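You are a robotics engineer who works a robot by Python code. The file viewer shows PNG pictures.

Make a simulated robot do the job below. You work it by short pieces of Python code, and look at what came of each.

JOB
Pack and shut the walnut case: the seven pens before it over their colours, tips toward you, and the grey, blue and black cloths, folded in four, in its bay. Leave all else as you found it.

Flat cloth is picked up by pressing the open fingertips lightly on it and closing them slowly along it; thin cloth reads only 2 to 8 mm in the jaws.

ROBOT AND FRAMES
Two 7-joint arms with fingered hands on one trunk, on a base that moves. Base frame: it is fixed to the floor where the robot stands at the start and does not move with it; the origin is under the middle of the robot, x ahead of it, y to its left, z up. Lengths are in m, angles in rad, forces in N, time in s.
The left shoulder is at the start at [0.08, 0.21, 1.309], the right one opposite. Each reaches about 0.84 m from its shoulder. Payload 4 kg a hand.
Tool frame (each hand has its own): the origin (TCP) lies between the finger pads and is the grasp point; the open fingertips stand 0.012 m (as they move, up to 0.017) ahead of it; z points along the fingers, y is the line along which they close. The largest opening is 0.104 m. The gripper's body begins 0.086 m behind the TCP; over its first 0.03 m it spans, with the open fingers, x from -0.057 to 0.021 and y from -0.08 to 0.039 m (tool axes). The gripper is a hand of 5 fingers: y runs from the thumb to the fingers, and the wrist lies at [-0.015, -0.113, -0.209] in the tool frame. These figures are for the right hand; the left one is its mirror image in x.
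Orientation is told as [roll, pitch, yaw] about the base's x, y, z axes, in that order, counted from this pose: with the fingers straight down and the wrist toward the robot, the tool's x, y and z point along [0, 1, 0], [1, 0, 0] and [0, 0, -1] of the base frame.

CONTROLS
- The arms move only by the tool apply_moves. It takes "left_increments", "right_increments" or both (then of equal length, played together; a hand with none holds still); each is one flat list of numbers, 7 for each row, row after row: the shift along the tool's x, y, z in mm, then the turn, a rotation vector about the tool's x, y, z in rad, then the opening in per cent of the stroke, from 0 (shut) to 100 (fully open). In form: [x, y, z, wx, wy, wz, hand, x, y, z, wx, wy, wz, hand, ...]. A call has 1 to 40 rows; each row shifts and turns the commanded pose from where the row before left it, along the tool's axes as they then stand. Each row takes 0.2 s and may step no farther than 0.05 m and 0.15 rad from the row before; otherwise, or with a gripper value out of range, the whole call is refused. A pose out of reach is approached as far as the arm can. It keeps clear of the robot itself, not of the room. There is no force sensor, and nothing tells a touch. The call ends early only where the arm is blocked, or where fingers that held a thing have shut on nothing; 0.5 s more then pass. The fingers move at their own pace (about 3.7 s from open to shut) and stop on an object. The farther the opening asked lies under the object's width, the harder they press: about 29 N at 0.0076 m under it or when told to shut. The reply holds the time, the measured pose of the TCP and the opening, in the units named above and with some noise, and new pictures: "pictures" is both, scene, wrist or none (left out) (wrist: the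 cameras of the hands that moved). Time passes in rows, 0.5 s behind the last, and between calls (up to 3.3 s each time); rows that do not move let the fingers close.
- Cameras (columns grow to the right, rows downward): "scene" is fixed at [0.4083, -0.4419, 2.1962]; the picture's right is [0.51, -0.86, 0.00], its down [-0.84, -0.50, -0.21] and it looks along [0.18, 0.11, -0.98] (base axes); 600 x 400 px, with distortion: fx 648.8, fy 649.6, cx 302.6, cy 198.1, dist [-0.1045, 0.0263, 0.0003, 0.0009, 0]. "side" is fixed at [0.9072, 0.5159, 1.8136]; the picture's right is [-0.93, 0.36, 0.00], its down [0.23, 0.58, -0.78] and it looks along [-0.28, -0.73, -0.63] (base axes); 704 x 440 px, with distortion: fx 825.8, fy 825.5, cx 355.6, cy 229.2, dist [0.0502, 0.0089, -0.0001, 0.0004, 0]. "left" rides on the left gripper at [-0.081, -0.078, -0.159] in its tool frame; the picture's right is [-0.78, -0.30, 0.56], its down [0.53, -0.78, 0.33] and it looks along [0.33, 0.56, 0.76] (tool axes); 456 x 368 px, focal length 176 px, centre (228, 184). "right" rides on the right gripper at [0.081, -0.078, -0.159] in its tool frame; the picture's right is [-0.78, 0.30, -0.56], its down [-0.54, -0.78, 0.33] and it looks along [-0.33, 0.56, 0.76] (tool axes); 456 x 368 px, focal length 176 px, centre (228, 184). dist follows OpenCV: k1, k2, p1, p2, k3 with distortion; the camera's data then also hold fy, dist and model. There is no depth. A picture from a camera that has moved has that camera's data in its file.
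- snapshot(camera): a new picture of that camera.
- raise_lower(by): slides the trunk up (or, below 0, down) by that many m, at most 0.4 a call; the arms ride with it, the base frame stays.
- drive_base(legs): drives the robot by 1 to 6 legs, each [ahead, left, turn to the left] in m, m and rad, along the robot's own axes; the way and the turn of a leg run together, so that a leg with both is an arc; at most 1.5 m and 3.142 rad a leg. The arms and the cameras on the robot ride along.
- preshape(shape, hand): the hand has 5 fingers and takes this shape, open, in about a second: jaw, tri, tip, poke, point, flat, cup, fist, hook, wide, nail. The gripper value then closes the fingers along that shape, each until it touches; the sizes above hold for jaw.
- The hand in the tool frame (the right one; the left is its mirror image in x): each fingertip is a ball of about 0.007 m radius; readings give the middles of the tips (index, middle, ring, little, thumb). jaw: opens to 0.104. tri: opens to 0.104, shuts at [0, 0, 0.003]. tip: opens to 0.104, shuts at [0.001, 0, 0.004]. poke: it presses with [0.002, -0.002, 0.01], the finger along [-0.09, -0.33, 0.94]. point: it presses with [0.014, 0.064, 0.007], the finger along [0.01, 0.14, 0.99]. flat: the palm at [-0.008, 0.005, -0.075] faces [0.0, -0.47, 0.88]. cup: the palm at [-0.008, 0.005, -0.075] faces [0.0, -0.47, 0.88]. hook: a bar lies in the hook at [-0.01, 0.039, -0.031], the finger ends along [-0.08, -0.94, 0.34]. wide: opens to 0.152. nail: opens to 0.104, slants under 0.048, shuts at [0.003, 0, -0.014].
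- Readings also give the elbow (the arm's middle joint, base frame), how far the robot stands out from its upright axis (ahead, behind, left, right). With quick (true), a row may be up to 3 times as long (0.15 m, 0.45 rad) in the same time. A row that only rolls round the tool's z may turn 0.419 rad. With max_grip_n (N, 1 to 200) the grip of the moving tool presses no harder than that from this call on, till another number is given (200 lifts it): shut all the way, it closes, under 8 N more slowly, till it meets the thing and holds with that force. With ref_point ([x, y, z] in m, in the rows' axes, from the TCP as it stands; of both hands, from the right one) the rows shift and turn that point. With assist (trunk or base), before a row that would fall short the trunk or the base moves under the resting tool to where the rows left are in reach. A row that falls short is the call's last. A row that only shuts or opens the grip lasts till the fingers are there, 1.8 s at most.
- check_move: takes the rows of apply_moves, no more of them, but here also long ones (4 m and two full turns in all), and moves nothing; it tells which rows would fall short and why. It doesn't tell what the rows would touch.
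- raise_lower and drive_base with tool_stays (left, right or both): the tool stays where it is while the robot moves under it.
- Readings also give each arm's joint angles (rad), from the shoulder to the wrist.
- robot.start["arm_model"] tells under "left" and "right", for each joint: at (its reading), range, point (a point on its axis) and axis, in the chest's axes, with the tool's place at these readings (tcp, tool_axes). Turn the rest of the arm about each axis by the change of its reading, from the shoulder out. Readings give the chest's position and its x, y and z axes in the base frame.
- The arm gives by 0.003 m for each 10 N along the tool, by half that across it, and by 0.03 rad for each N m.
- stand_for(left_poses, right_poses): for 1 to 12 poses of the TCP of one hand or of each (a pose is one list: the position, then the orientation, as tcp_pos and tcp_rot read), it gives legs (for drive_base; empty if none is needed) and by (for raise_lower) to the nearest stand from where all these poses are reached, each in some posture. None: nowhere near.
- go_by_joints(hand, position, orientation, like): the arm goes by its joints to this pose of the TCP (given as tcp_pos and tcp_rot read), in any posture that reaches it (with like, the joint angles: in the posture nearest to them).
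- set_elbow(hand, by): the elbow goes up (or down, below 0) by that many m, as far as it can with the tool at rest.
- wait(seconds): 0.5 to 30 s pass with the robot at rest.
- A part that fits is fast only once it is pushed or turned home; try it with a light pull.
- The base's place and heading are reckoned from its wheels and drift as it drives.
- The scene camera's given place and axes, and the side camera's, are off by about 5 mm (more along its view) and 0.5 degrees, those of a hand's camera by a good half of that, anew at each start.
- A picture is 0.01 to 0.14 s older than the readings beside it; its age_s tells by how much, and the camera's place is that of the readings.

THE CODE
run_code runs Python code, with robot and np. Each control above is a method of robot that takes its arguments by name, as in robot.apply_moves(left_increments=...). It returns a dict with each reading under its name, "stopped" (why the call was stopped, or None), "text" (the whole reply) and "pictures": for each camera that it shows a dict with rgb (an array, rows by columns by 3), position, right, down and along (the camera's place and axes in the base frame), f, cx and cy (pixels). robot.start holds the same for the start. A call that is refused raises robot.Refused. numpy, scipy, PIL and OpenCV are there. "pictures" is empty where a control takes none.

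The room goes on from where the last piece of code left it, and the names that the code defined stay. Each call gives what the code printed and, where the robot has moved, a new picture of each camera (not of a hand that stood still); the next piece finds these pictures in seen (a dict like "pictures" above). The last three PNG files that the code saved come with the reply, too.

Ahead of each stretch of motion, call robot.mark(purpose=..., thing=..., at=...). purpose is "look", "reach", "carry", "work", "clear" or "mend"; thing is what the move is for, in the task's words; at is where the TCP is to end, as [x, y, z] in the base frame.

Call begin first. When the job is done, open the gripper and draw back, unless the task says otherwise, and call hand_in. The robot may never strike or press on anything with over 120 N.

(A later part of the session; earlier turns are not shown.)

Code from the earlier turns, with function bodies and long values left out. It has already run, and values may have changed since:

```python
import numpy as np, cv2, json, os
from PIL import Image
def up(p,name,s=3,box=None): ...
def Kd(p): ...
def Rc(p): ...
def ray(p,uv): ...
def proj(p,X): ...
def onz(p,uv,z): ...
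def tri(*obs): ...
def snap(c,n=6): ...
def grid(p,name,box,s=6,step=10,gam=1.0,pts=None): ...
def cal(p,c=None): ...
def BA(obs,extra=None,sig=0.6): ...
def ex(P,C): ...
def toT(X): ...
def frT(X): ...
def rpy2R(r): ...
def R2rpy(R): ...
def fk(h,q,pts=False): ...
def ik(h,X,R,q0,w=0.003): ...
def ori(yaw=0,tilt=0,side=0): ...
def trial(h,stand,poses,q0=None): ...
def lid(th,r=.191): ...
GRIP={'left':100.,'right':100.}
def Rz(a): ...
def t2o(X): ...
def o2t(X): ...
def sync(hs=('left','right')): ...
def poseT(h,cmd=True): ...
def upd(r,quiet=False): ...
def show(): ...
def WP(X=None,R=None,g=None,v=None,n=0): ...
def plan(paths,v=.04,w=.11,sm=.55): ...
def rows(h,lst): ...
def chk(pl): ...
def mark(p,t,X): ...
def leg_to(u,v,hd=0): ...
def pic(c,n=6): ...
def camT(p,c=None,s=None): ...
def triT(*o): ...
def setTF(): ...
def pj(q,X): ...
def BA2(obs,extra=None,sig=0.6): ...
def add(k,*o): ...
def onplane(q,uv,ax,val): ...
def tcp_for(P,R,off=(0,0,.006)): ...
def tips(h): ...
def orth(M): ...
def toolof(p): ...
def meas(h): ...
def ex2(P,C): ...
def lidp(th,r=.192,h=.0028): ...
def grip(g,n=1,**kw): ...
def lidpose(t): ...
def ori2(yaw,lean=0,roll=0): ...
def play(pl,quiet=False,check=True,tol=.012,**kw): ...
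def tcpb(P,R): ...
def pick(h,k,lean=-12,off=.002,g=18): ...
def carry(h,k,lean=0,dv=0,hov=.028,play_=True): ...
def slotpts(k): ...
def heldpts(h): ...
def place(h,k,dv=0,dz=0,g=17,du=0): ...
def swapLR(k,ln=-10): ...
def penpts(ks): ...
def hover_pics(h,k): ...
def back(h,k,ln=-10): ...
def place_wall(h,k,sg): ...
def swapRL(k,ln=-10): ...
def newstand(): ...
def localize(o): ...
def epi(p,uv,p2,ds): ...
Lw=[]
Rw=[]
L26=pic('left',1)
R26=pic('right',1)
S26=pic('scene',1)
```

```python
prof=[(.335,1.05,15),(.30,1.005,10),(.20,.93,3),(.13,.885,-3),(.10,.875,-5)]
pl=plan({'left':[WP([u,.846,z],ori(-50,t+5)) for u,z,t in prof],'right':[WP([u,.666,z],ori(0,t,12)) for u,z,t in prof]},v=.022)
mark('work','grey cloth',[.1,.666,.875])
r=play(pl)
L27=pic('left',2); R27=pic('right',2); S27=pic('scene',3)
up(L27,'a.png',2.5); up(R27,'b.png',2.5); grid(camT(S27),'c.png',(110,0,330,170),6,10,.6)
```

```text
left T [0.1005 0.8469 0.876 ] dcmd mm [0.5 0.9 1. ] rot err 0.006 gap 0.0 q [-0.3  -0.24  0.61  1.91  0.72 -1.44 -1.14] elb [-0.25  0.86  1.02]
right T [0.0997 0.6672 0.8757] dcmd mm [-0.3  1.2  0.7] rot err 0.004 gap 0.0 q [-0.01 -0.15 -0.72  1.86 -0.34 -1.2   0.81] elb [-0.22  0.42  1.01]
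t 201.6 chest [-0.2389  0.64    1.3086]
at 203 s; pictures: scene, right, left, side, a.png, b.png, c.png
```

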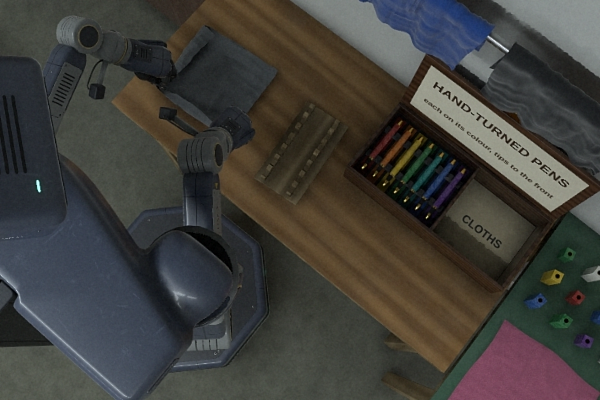

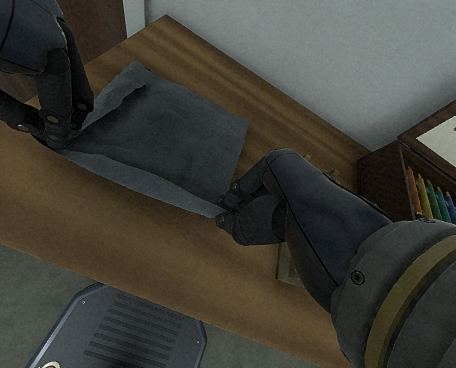

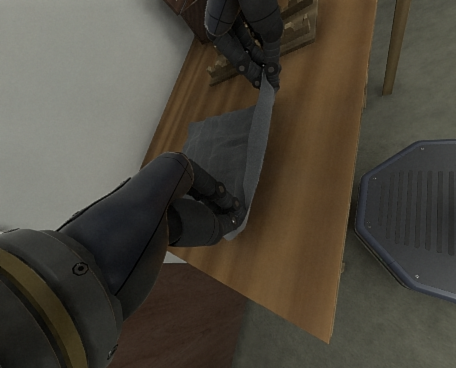

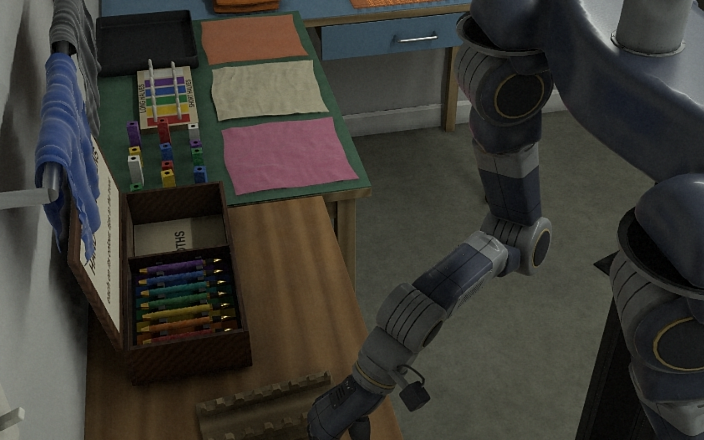

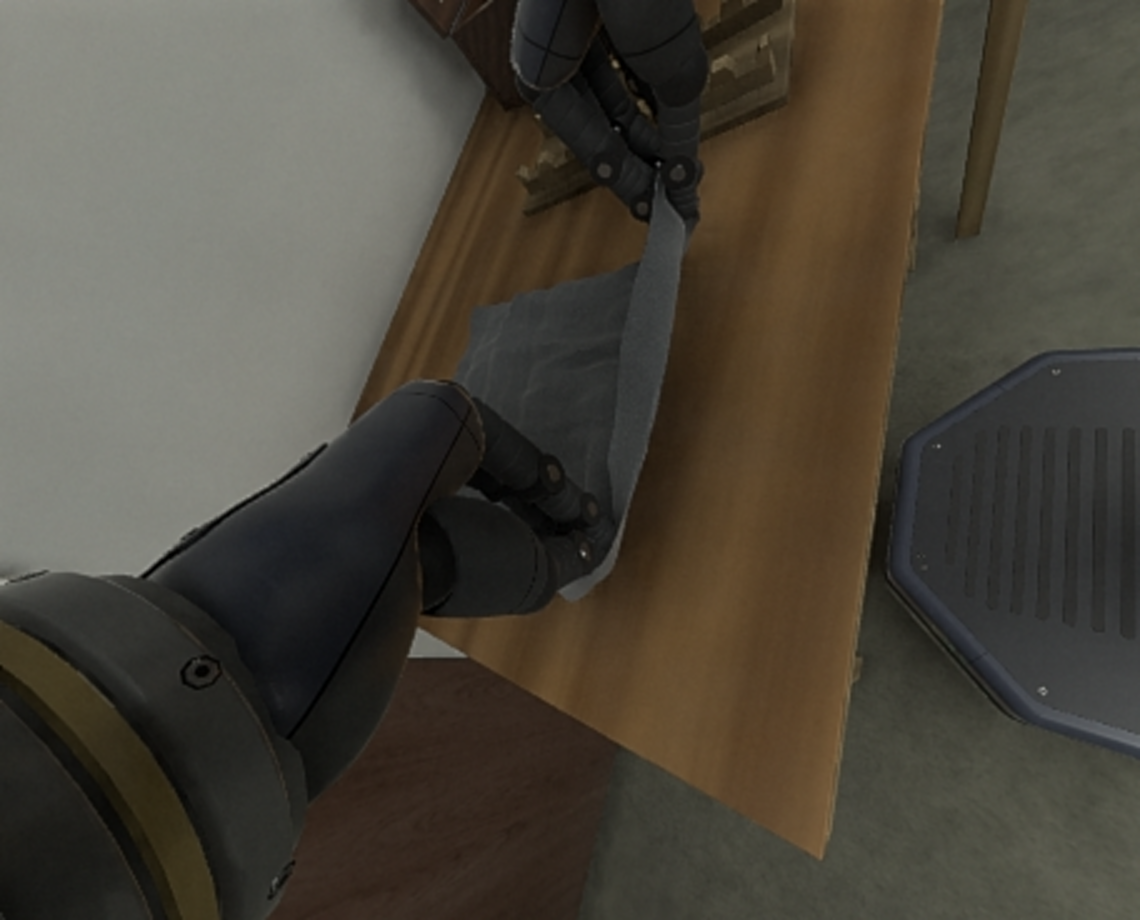

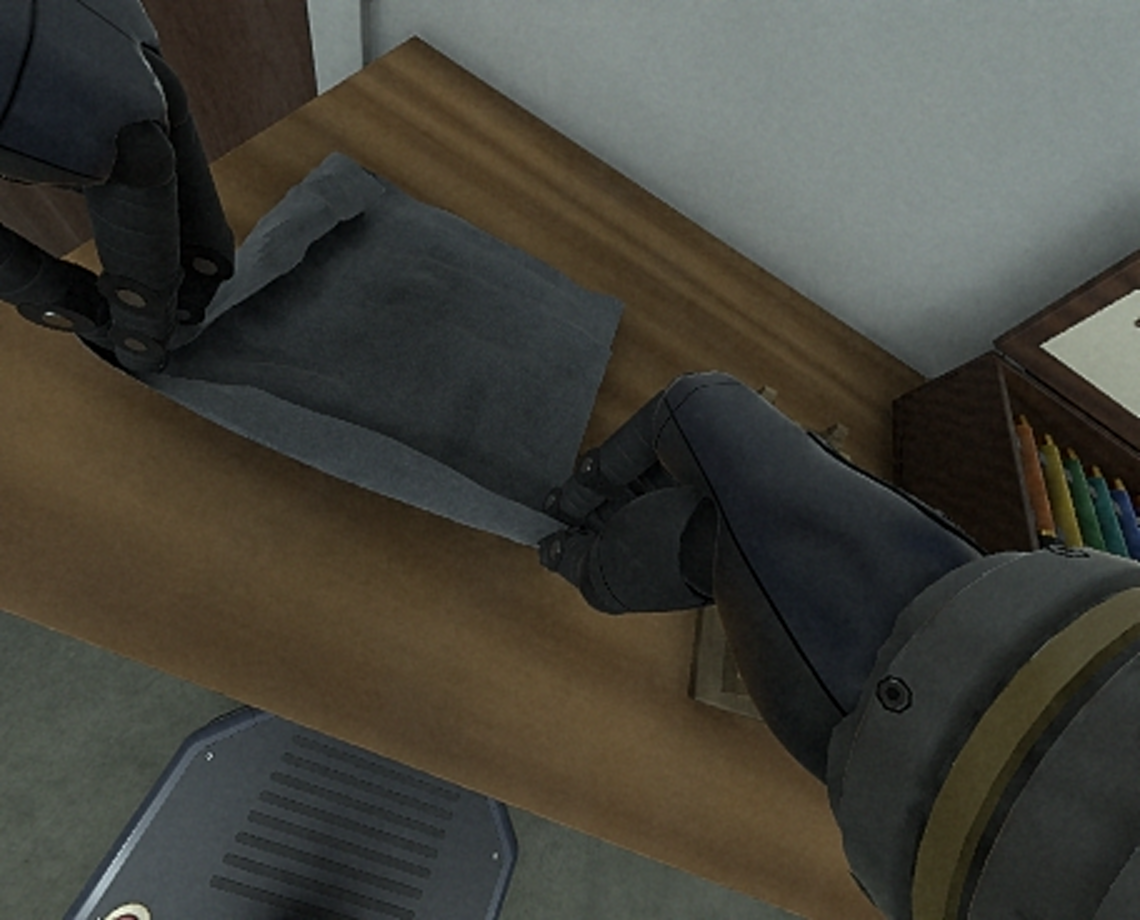

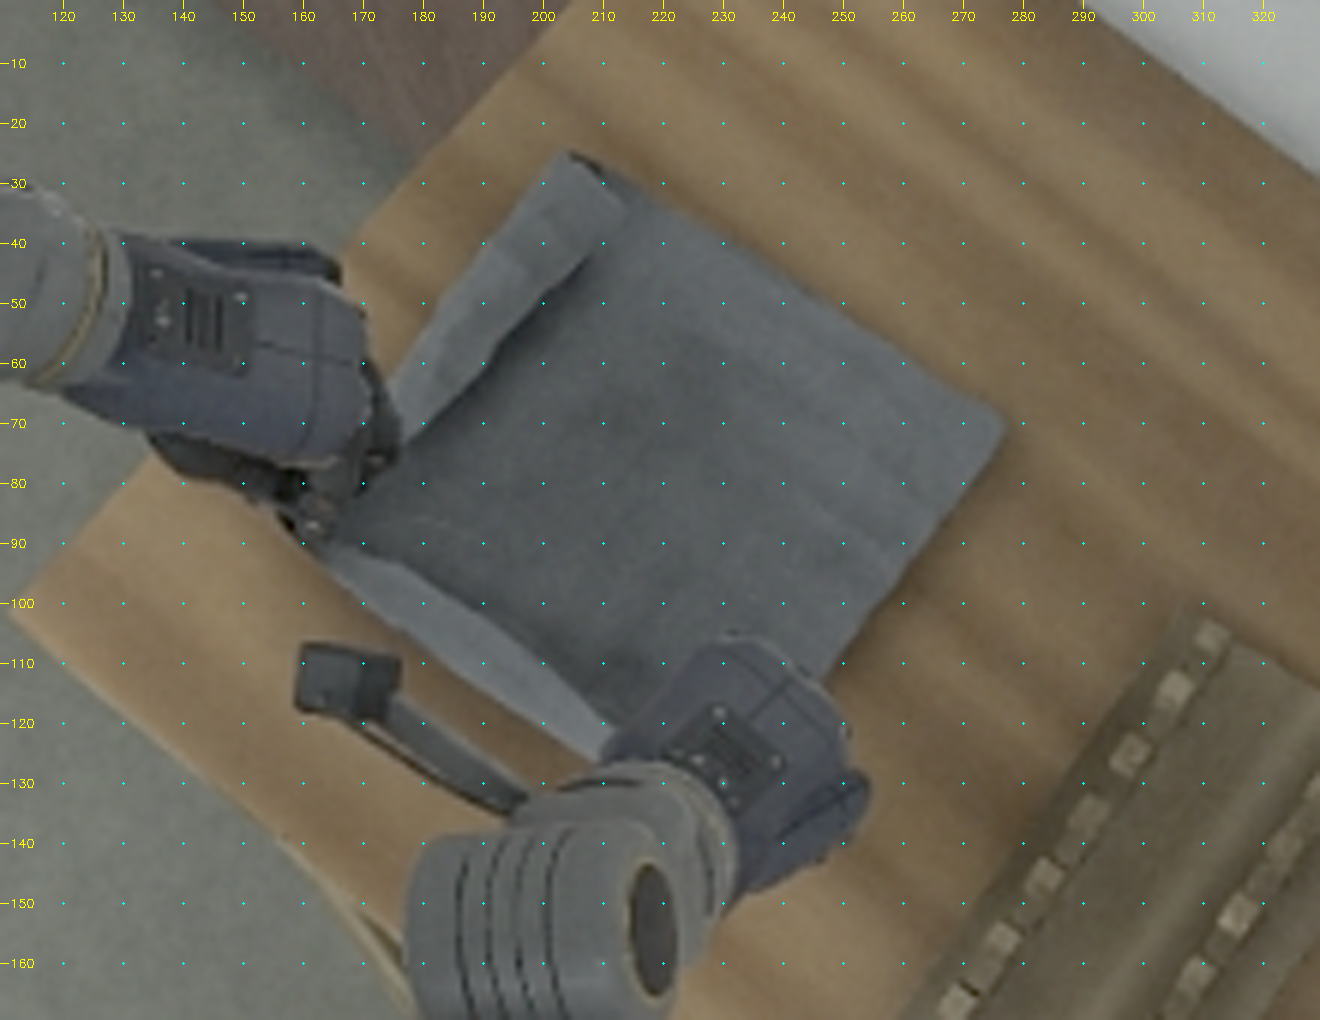

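```python
mark('mend','grey cloth',[.1,.858,.866])
r=play(plan({'left':[WP([.10,.857,.866],ori(-62,0,-50))]},w=.1))
L27=pic('left',1); R27=pic('right',1); S27=pic('scene',2)
up(R27,'b.png',2.5); grid(camT(S27),'c.png',(110,0,330,170),6,10,.6)
```

```text
left T [0.0993 0.8574 0.8655] dcmd mm [-0.7  0.4 -0.5] rot err 0.005 gap 0.0 q [ 0.8   0.18  0.02  1.01  1.24 -2.02 -1.68] elb [-0.14  0.87  1.01]
right T [0.0994 0.6681 0.8755] dcmd mm [-0.6  2.1  0.5] rot err 0.003 gap 0.0 q [-0.02 -0.15 -0.72  1.86 -0.34 -1.2   0.81] elb [-0.22  0.41  1.01]
t 206.2 chest [-0.2386  0.6405  1.3081]
at 207 s; pictures: scene, left, side, b.png, c.png
```

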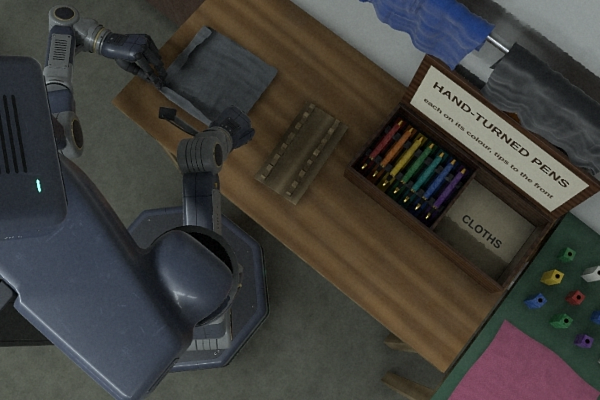

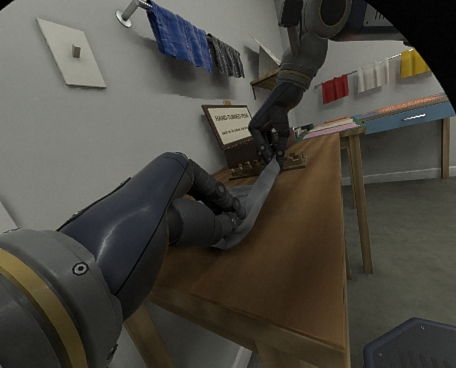

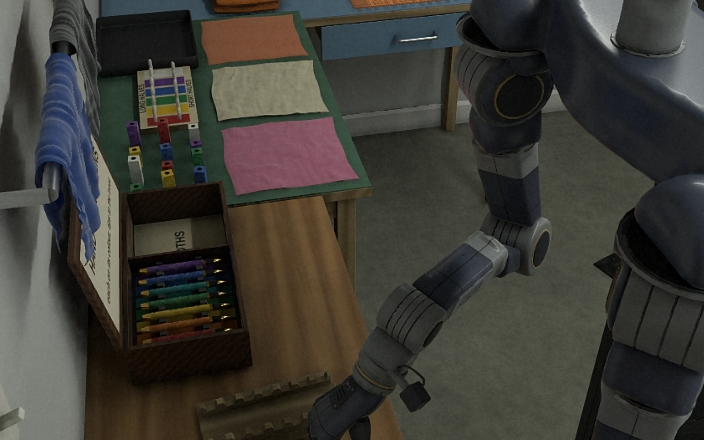

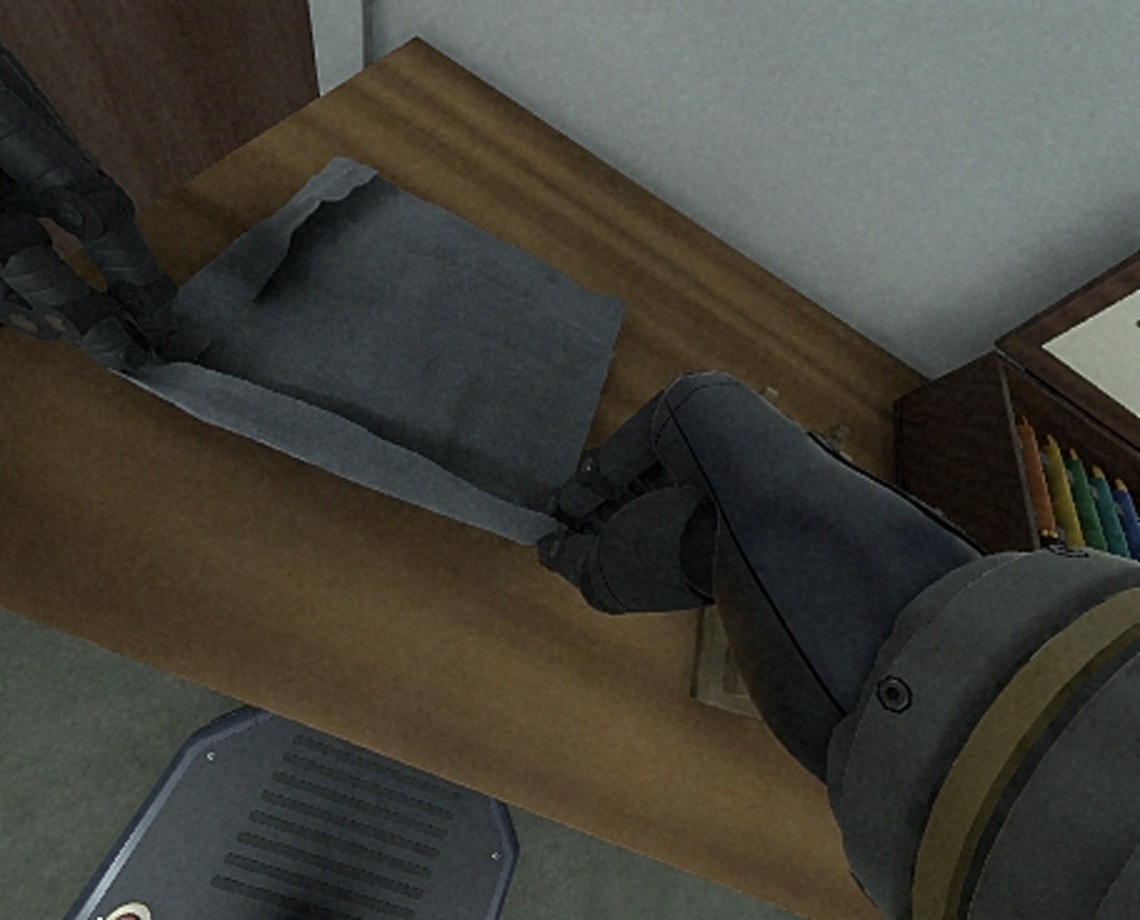

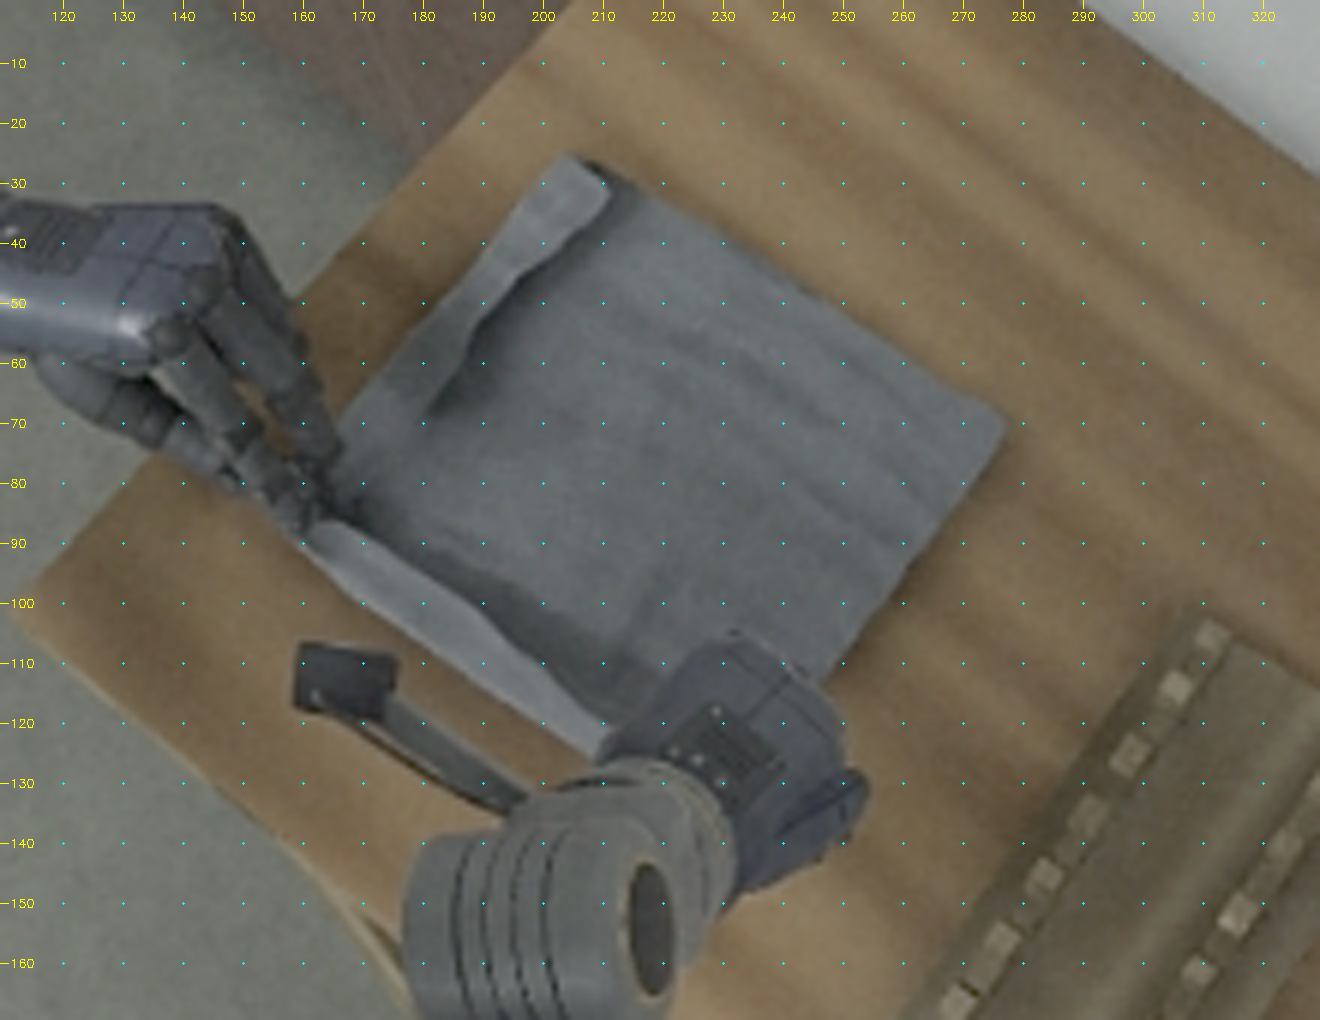

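```python
r=play(plan({'left':[WP([.097,.857,.852],ori(-62,12,-56),v=.01)],'right':[WP([.097,.668,.862],v=.01)]},w=.08))
R27=pic('right',1); S27=pic('scene',2)
up(R27,'b.png',2.5); grid(camT(S27),'c.png',(110,0,330,170),5,10,.6)
```

```text
left T [0.0976 0.8595 0.852 ] dcmd mm [0.6 2.5 0. ] rot err 0.006 gap 0.0 q [ 0.86  0.13  0.08  0.9   1.34 -2.   -1.85] elb [-0.15  0.86  1.01]
right T [0.0972 0.669  0.8631] dcmd mm [0.2 1.  1.1] rot err 0.004 gap 0.0 q [-0.02 -0.17 -0.72  1.83 -0.35 -1.16  0.82] elb [-0.22  0.42  1.02]
t 212.1 chest [-0.2389  0.6403  1.3081]
at 212 s; pictures: scene, right, left, side, b.png, c.png
```

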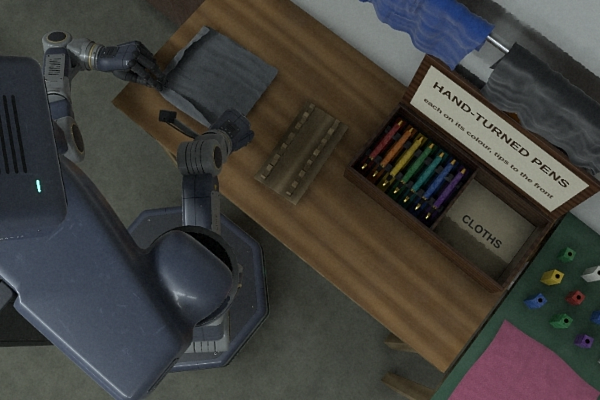

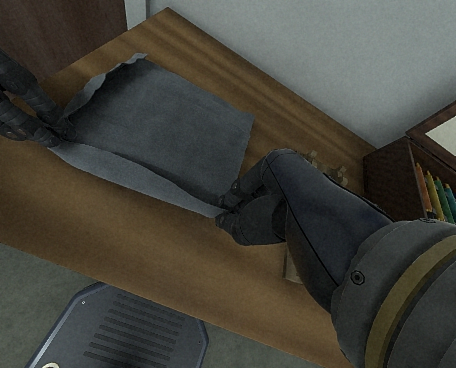

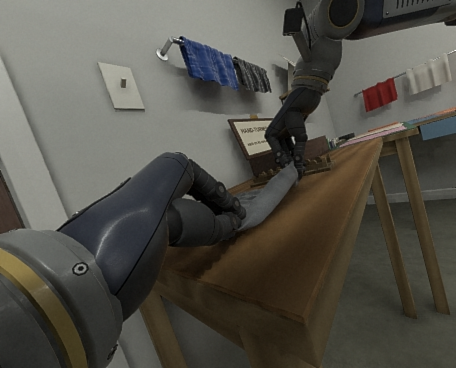

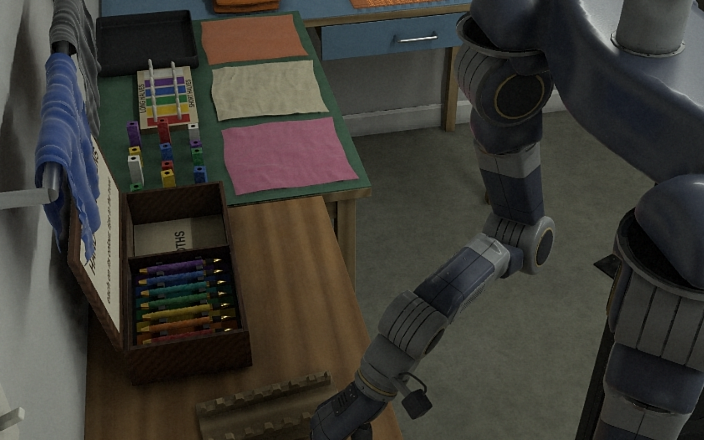

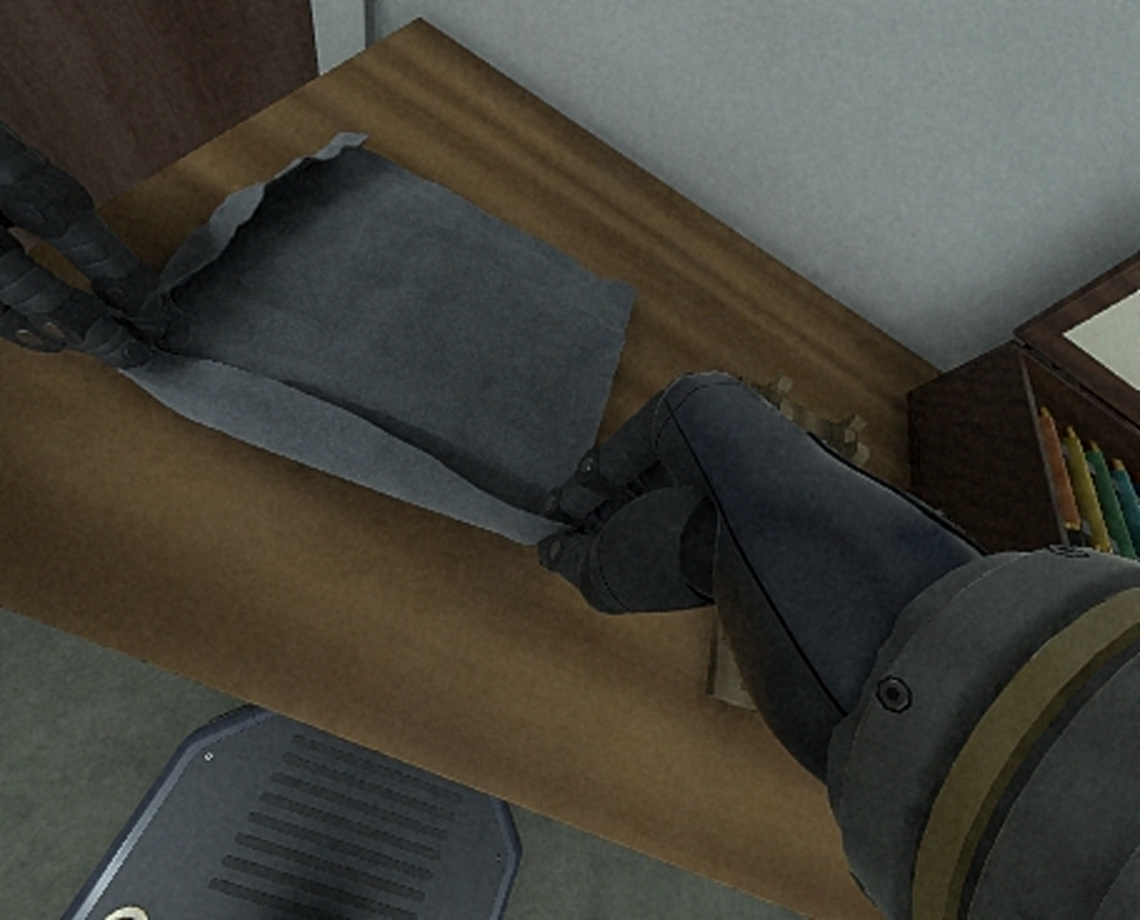

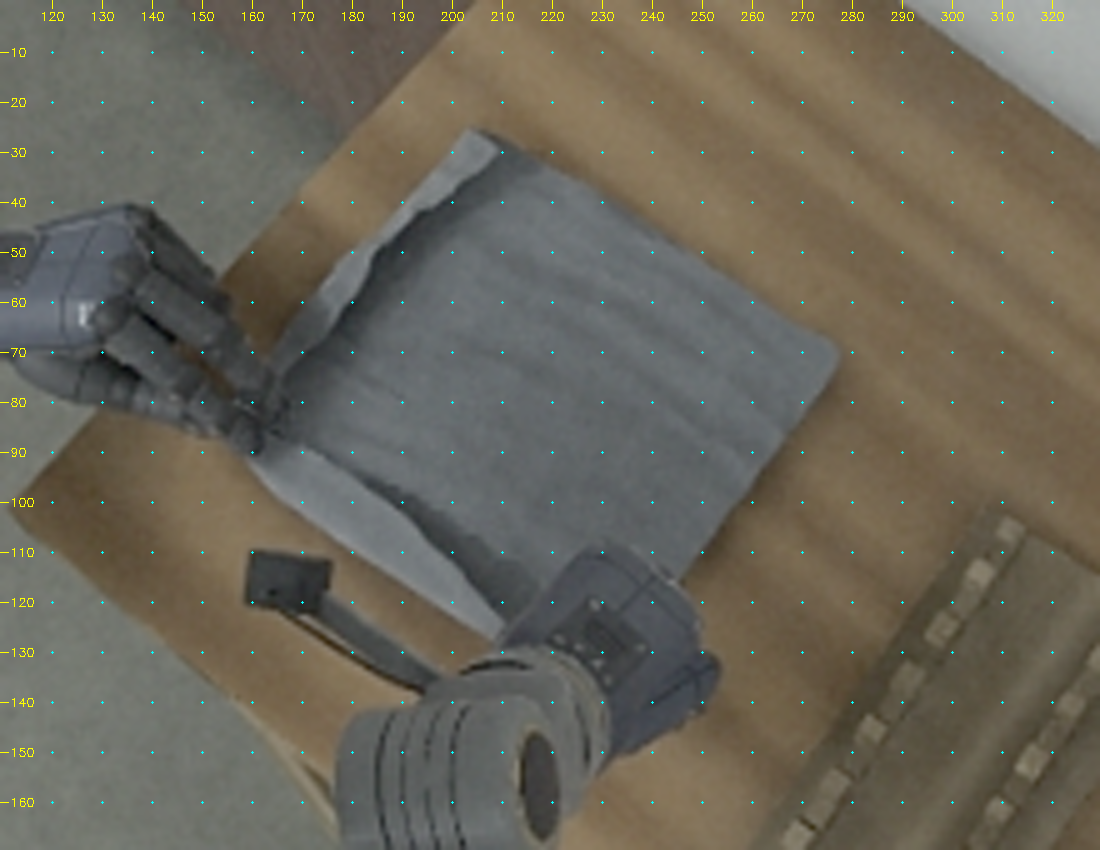

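```python
X,R=poseT('left')
mark('mend','grey cloth',[.075,.90,.90])
play({'left':[(X+R[:,1]*.003*i,R,24) for i in range(1,5)]},check=False,quiet=True)
X,R=poseT('left')
r=play(plan({'left':[WP(X+[-.008,.035,.008],v=.012),WP([.075,.905,.90],ori(-45,5,-30),v=.02)]}))
R27=pic('right',1); S27=pic('scene',2); L27=pic('left',1)
up(R27,'b.png',2.5); grid(camT(S27),'c.png',(110,0,330,170),5,10,.6)
```

```text
left T [0.0753 0.9063 0.9004] dcmd mm [0.3 1.3 0.4] rot err 0.003 gap 0.025 q [ 1.24 -0.01 -0.23  1.58  1.07 -1.96 -1.43] elb [-0.17  0.83  1.01]
right T [0.0969 0.6692 0.8627] dcmd mm [-0.1  1.2  0.7] rot err 0.003 gap 0.0 q [-0.02 -0.17 -0.72  1.83 -0.35 -1.15  0.82] elb [-0.22  0.42  1.02]
t 216.0 chest [-0.2391  0.6401  1.3086]
at 217 s; pictures: scene, left, side, b.png, c.png
```

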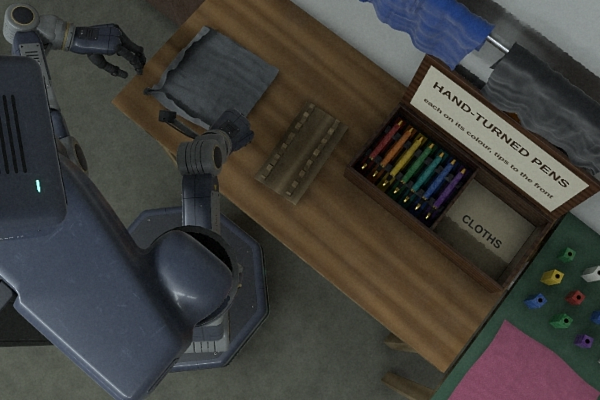

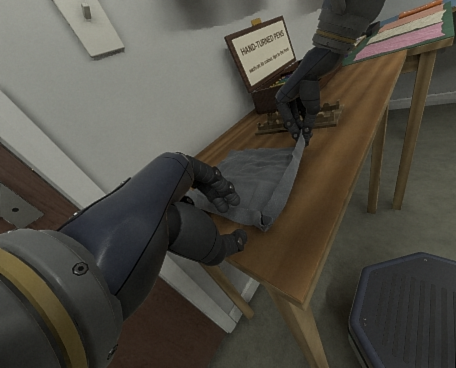

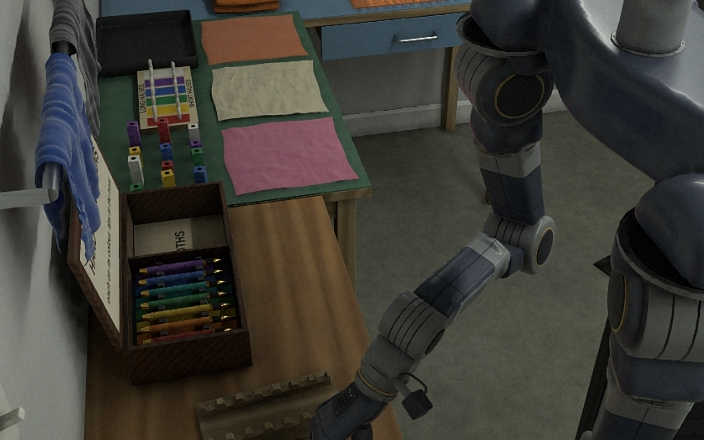

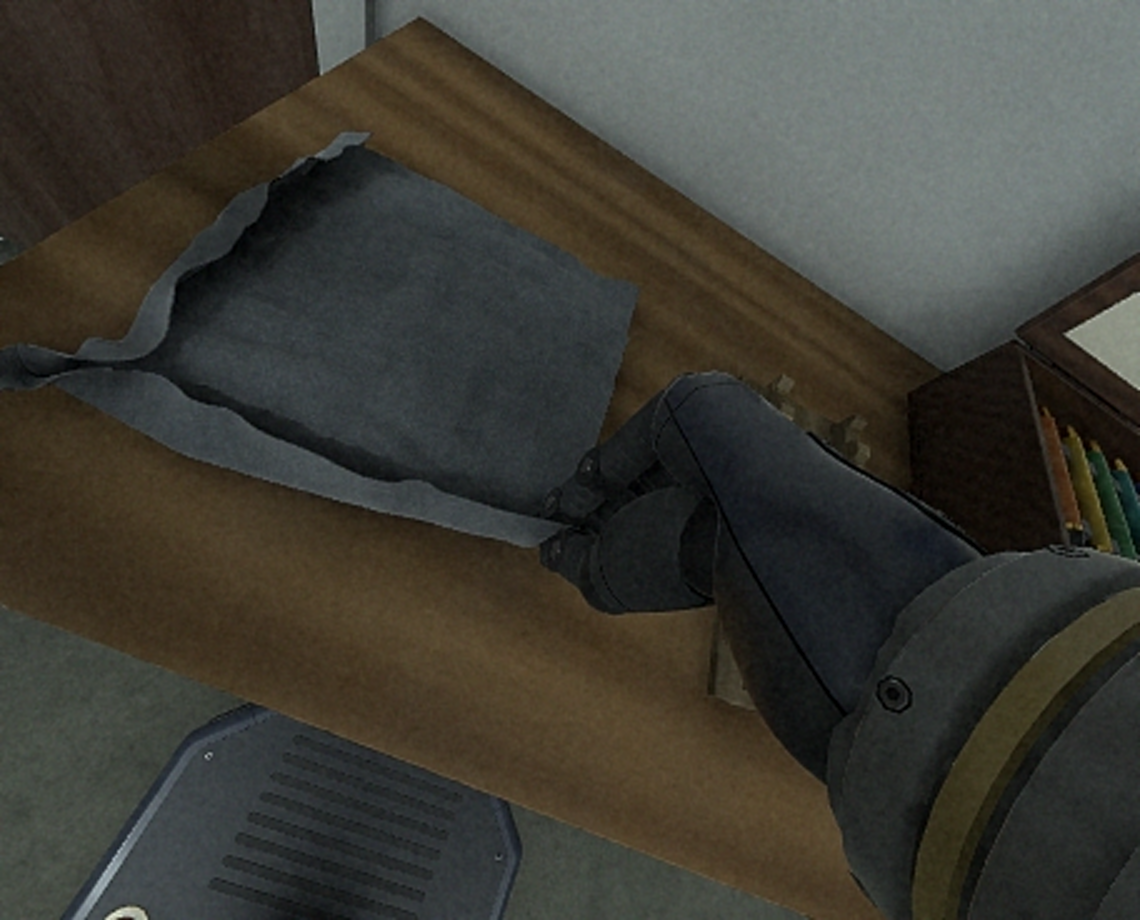

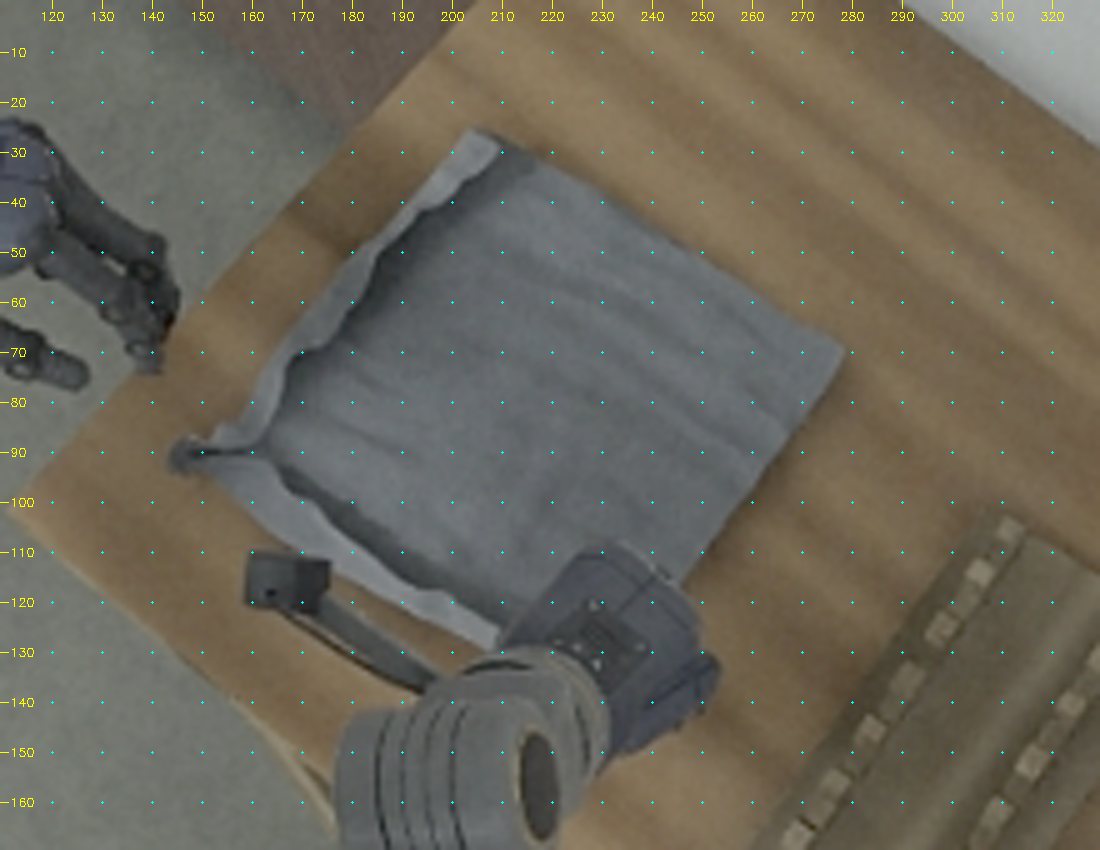

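```python
def topview(p,z=.836,box=(0,.44,.56,.94),s=2200,gam=.6,pts=None):
    u0,u1,v0,v1=box; q=camT(p); H,Wd=int((u1-u0)*s),int((v1-v0)*s)
    U,V=np.meshgrid(u1-(np.arange(H)+.5)/s,v1-(np.arange(Wd)+.5)/s,indexing='ij')
    X=np.stack([U,V,np.full_like(U,z)],-1).reshape(-1,3); Xc=(X-q['position'])@Rc(q).T
    x,y=Xc[:,0]/Xc[:,2],Xc[:,1]/Xc[:,2]
    if 'dist' in q:
        k1,k2,p1,p2,_=q['dist']; r2=x*x+y*y; f=1+k1*r2+k2*r2*r2; x,y=x*f+2*p1*x*y+p2*(r2+2*x*x),y*f+p1*(r2+2*y*y)+2*p2*x*y
    mx=np.where(Xc[:,2]>0,q['f']*x+q['cx'],-9).reshape(H,Wd).astype(np.float32); my=(q.get('fy',q['f'])*y+q['cy']).reshape(H,Wd).astype(np.float32)
    im=cv2.remap(p['rgb'],mx,my,cv2.INTER_CUBIC); im=np.ascontiguousarray(((im/255.)**gam*255).astype(np.uint8))
    for u in np.arange(np.ceil(u0/.02-1e-6)*.02,u1,.02):
        y=int((u1-u)*s); cv2.putText(im,'%.2f'%u,(2,y+4),0,.4,(255,255,0),1)
        for v in np.arange(np.ceil(v0/.02-1e-6)*.02,v1,.02): cv2.circle(im,(int((v1-v)*s),y),1,(0,255,255),-1)
    for v in np.arange(np.ceil(v0/.04-1e-6)*.04,v1,.04): cv2.putText(im,'%.2f'%v,(int((v1-v)*s)-15,12),0,.4,(255,255,0),1)
    if pts is not None:
        for X in pts: cv2.drawMarker(im,(int((v1-X[1])*s),int((u1-X[0])*s)),(255,0,0),0,10,1)
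    return im
def tv(ps,name='a.png',**k): Image.fromarray(np.hstack([topview(p,**k) for p in ps])).save(name)
S27=pic('scene',5); R27=pic('right',3); L27=pic('left',3)
tv([S27,R27],box=(0,.36,.6,.94)); grid(camT(L27),'b.png',(170,120,330,260),7,10,.6)
print(triT((S27,(209,29.5)),(R27,(148,53))))
```

```text
(array([0.2643, 0.8543, 0.8579]), [array([-0.3, -0.1]), array([0.6, 0.4])])
at 217 s; pictures: a.png, b.png
```

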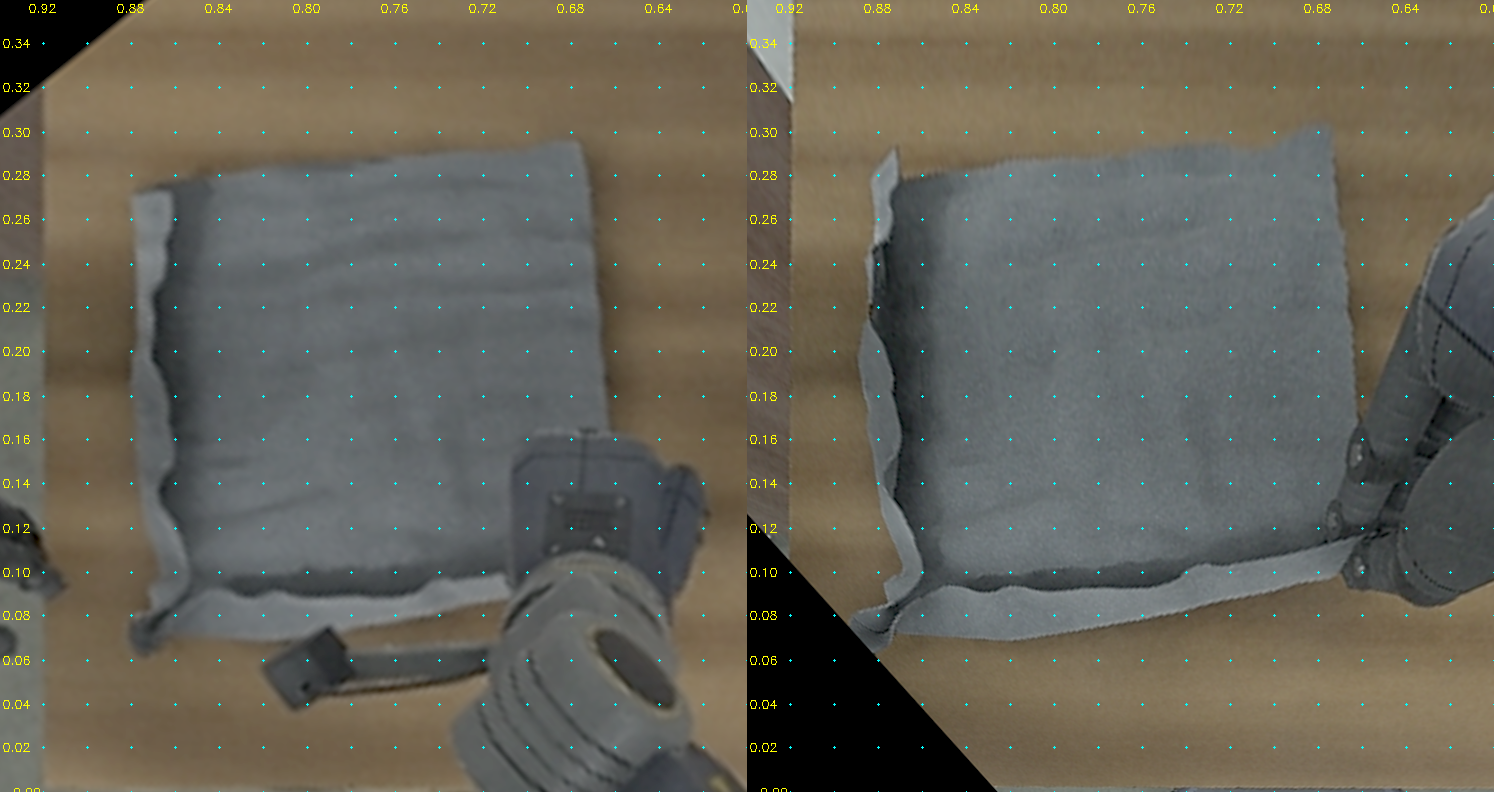

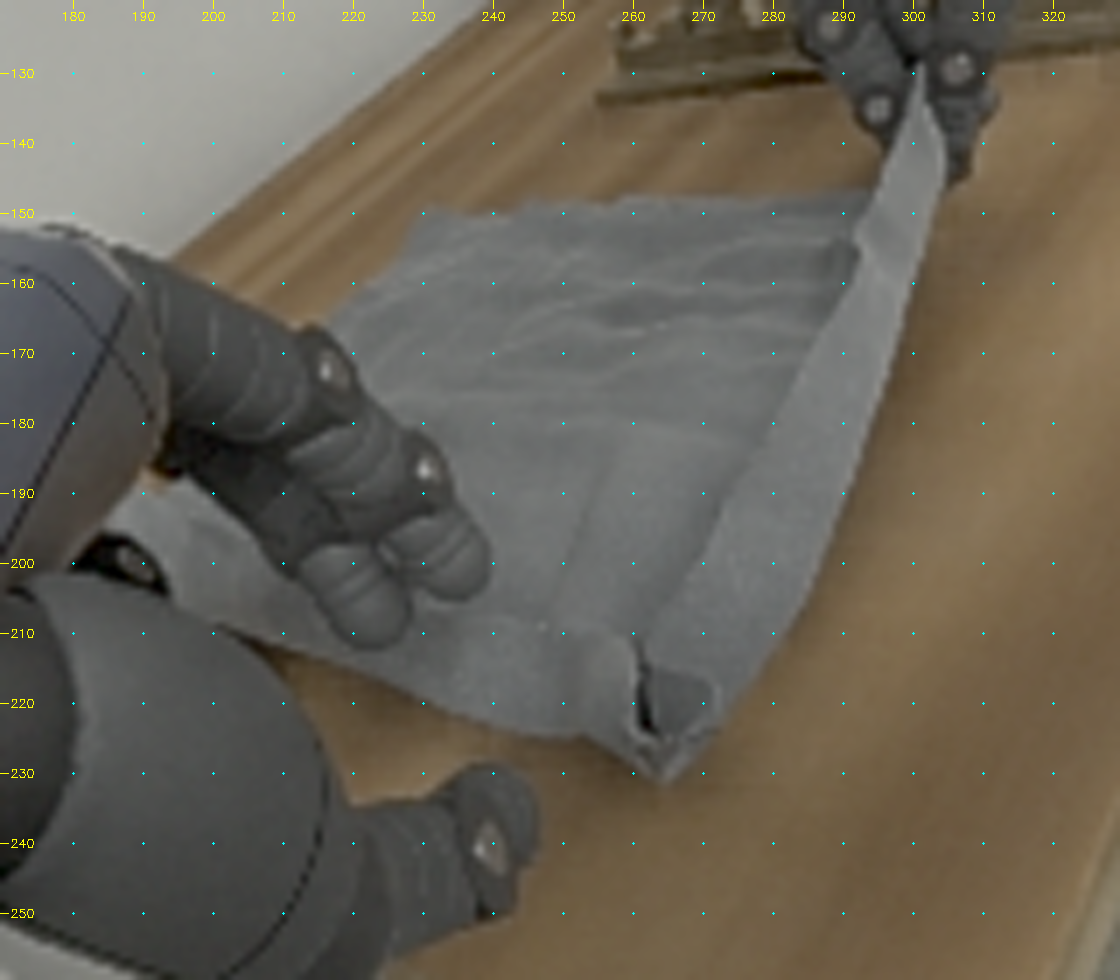

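```python
mark('mend','grey cloth',[.14,.945,.85])
upd(robot.preshape(shape='jaw',hand='left'),True); GRIP['left']=100.
Rs=ori(-70,4)
pl=plan({'left':[WP([.135,.875,.90],Rs),WP([.138,.872,.855],v=.02),WP([.138,.915,.855],v=.012),WP([.138,.935,.851],v=.01),WP([.138,.945,.847],v=.008)]})
r=play(pl)
S28=pic('scene',3); R28=pic('right',2); tv([S28,R28],box=(0,.36,.6,.94)); up(R28,'b.png',2)
```

```text
left T [0.1384 0.9452 0.8475] dcmd mm [0.4 0.2 0.5] rot err 0.002 gap 0.1027 q [ 1.01  0.18 -0.41  1.48  0.74 -1.74 -1.77] elb [-0.15  0.89  1.01]
right T [0.0967 0.6691 0.8629] dcmd mm [-0.3  1.1  0.9] rot err 0.003 gap 0.0 q [-0.02 -0.17 -0.72  1.83 -0.35 -1.15  0.82] elb [-0.22  0.42  1.02]
t 222.4 chest [-0.2387  0.6404  1.3086]
at 223 s; pictures: scene, left, side, a.png, b.png
```

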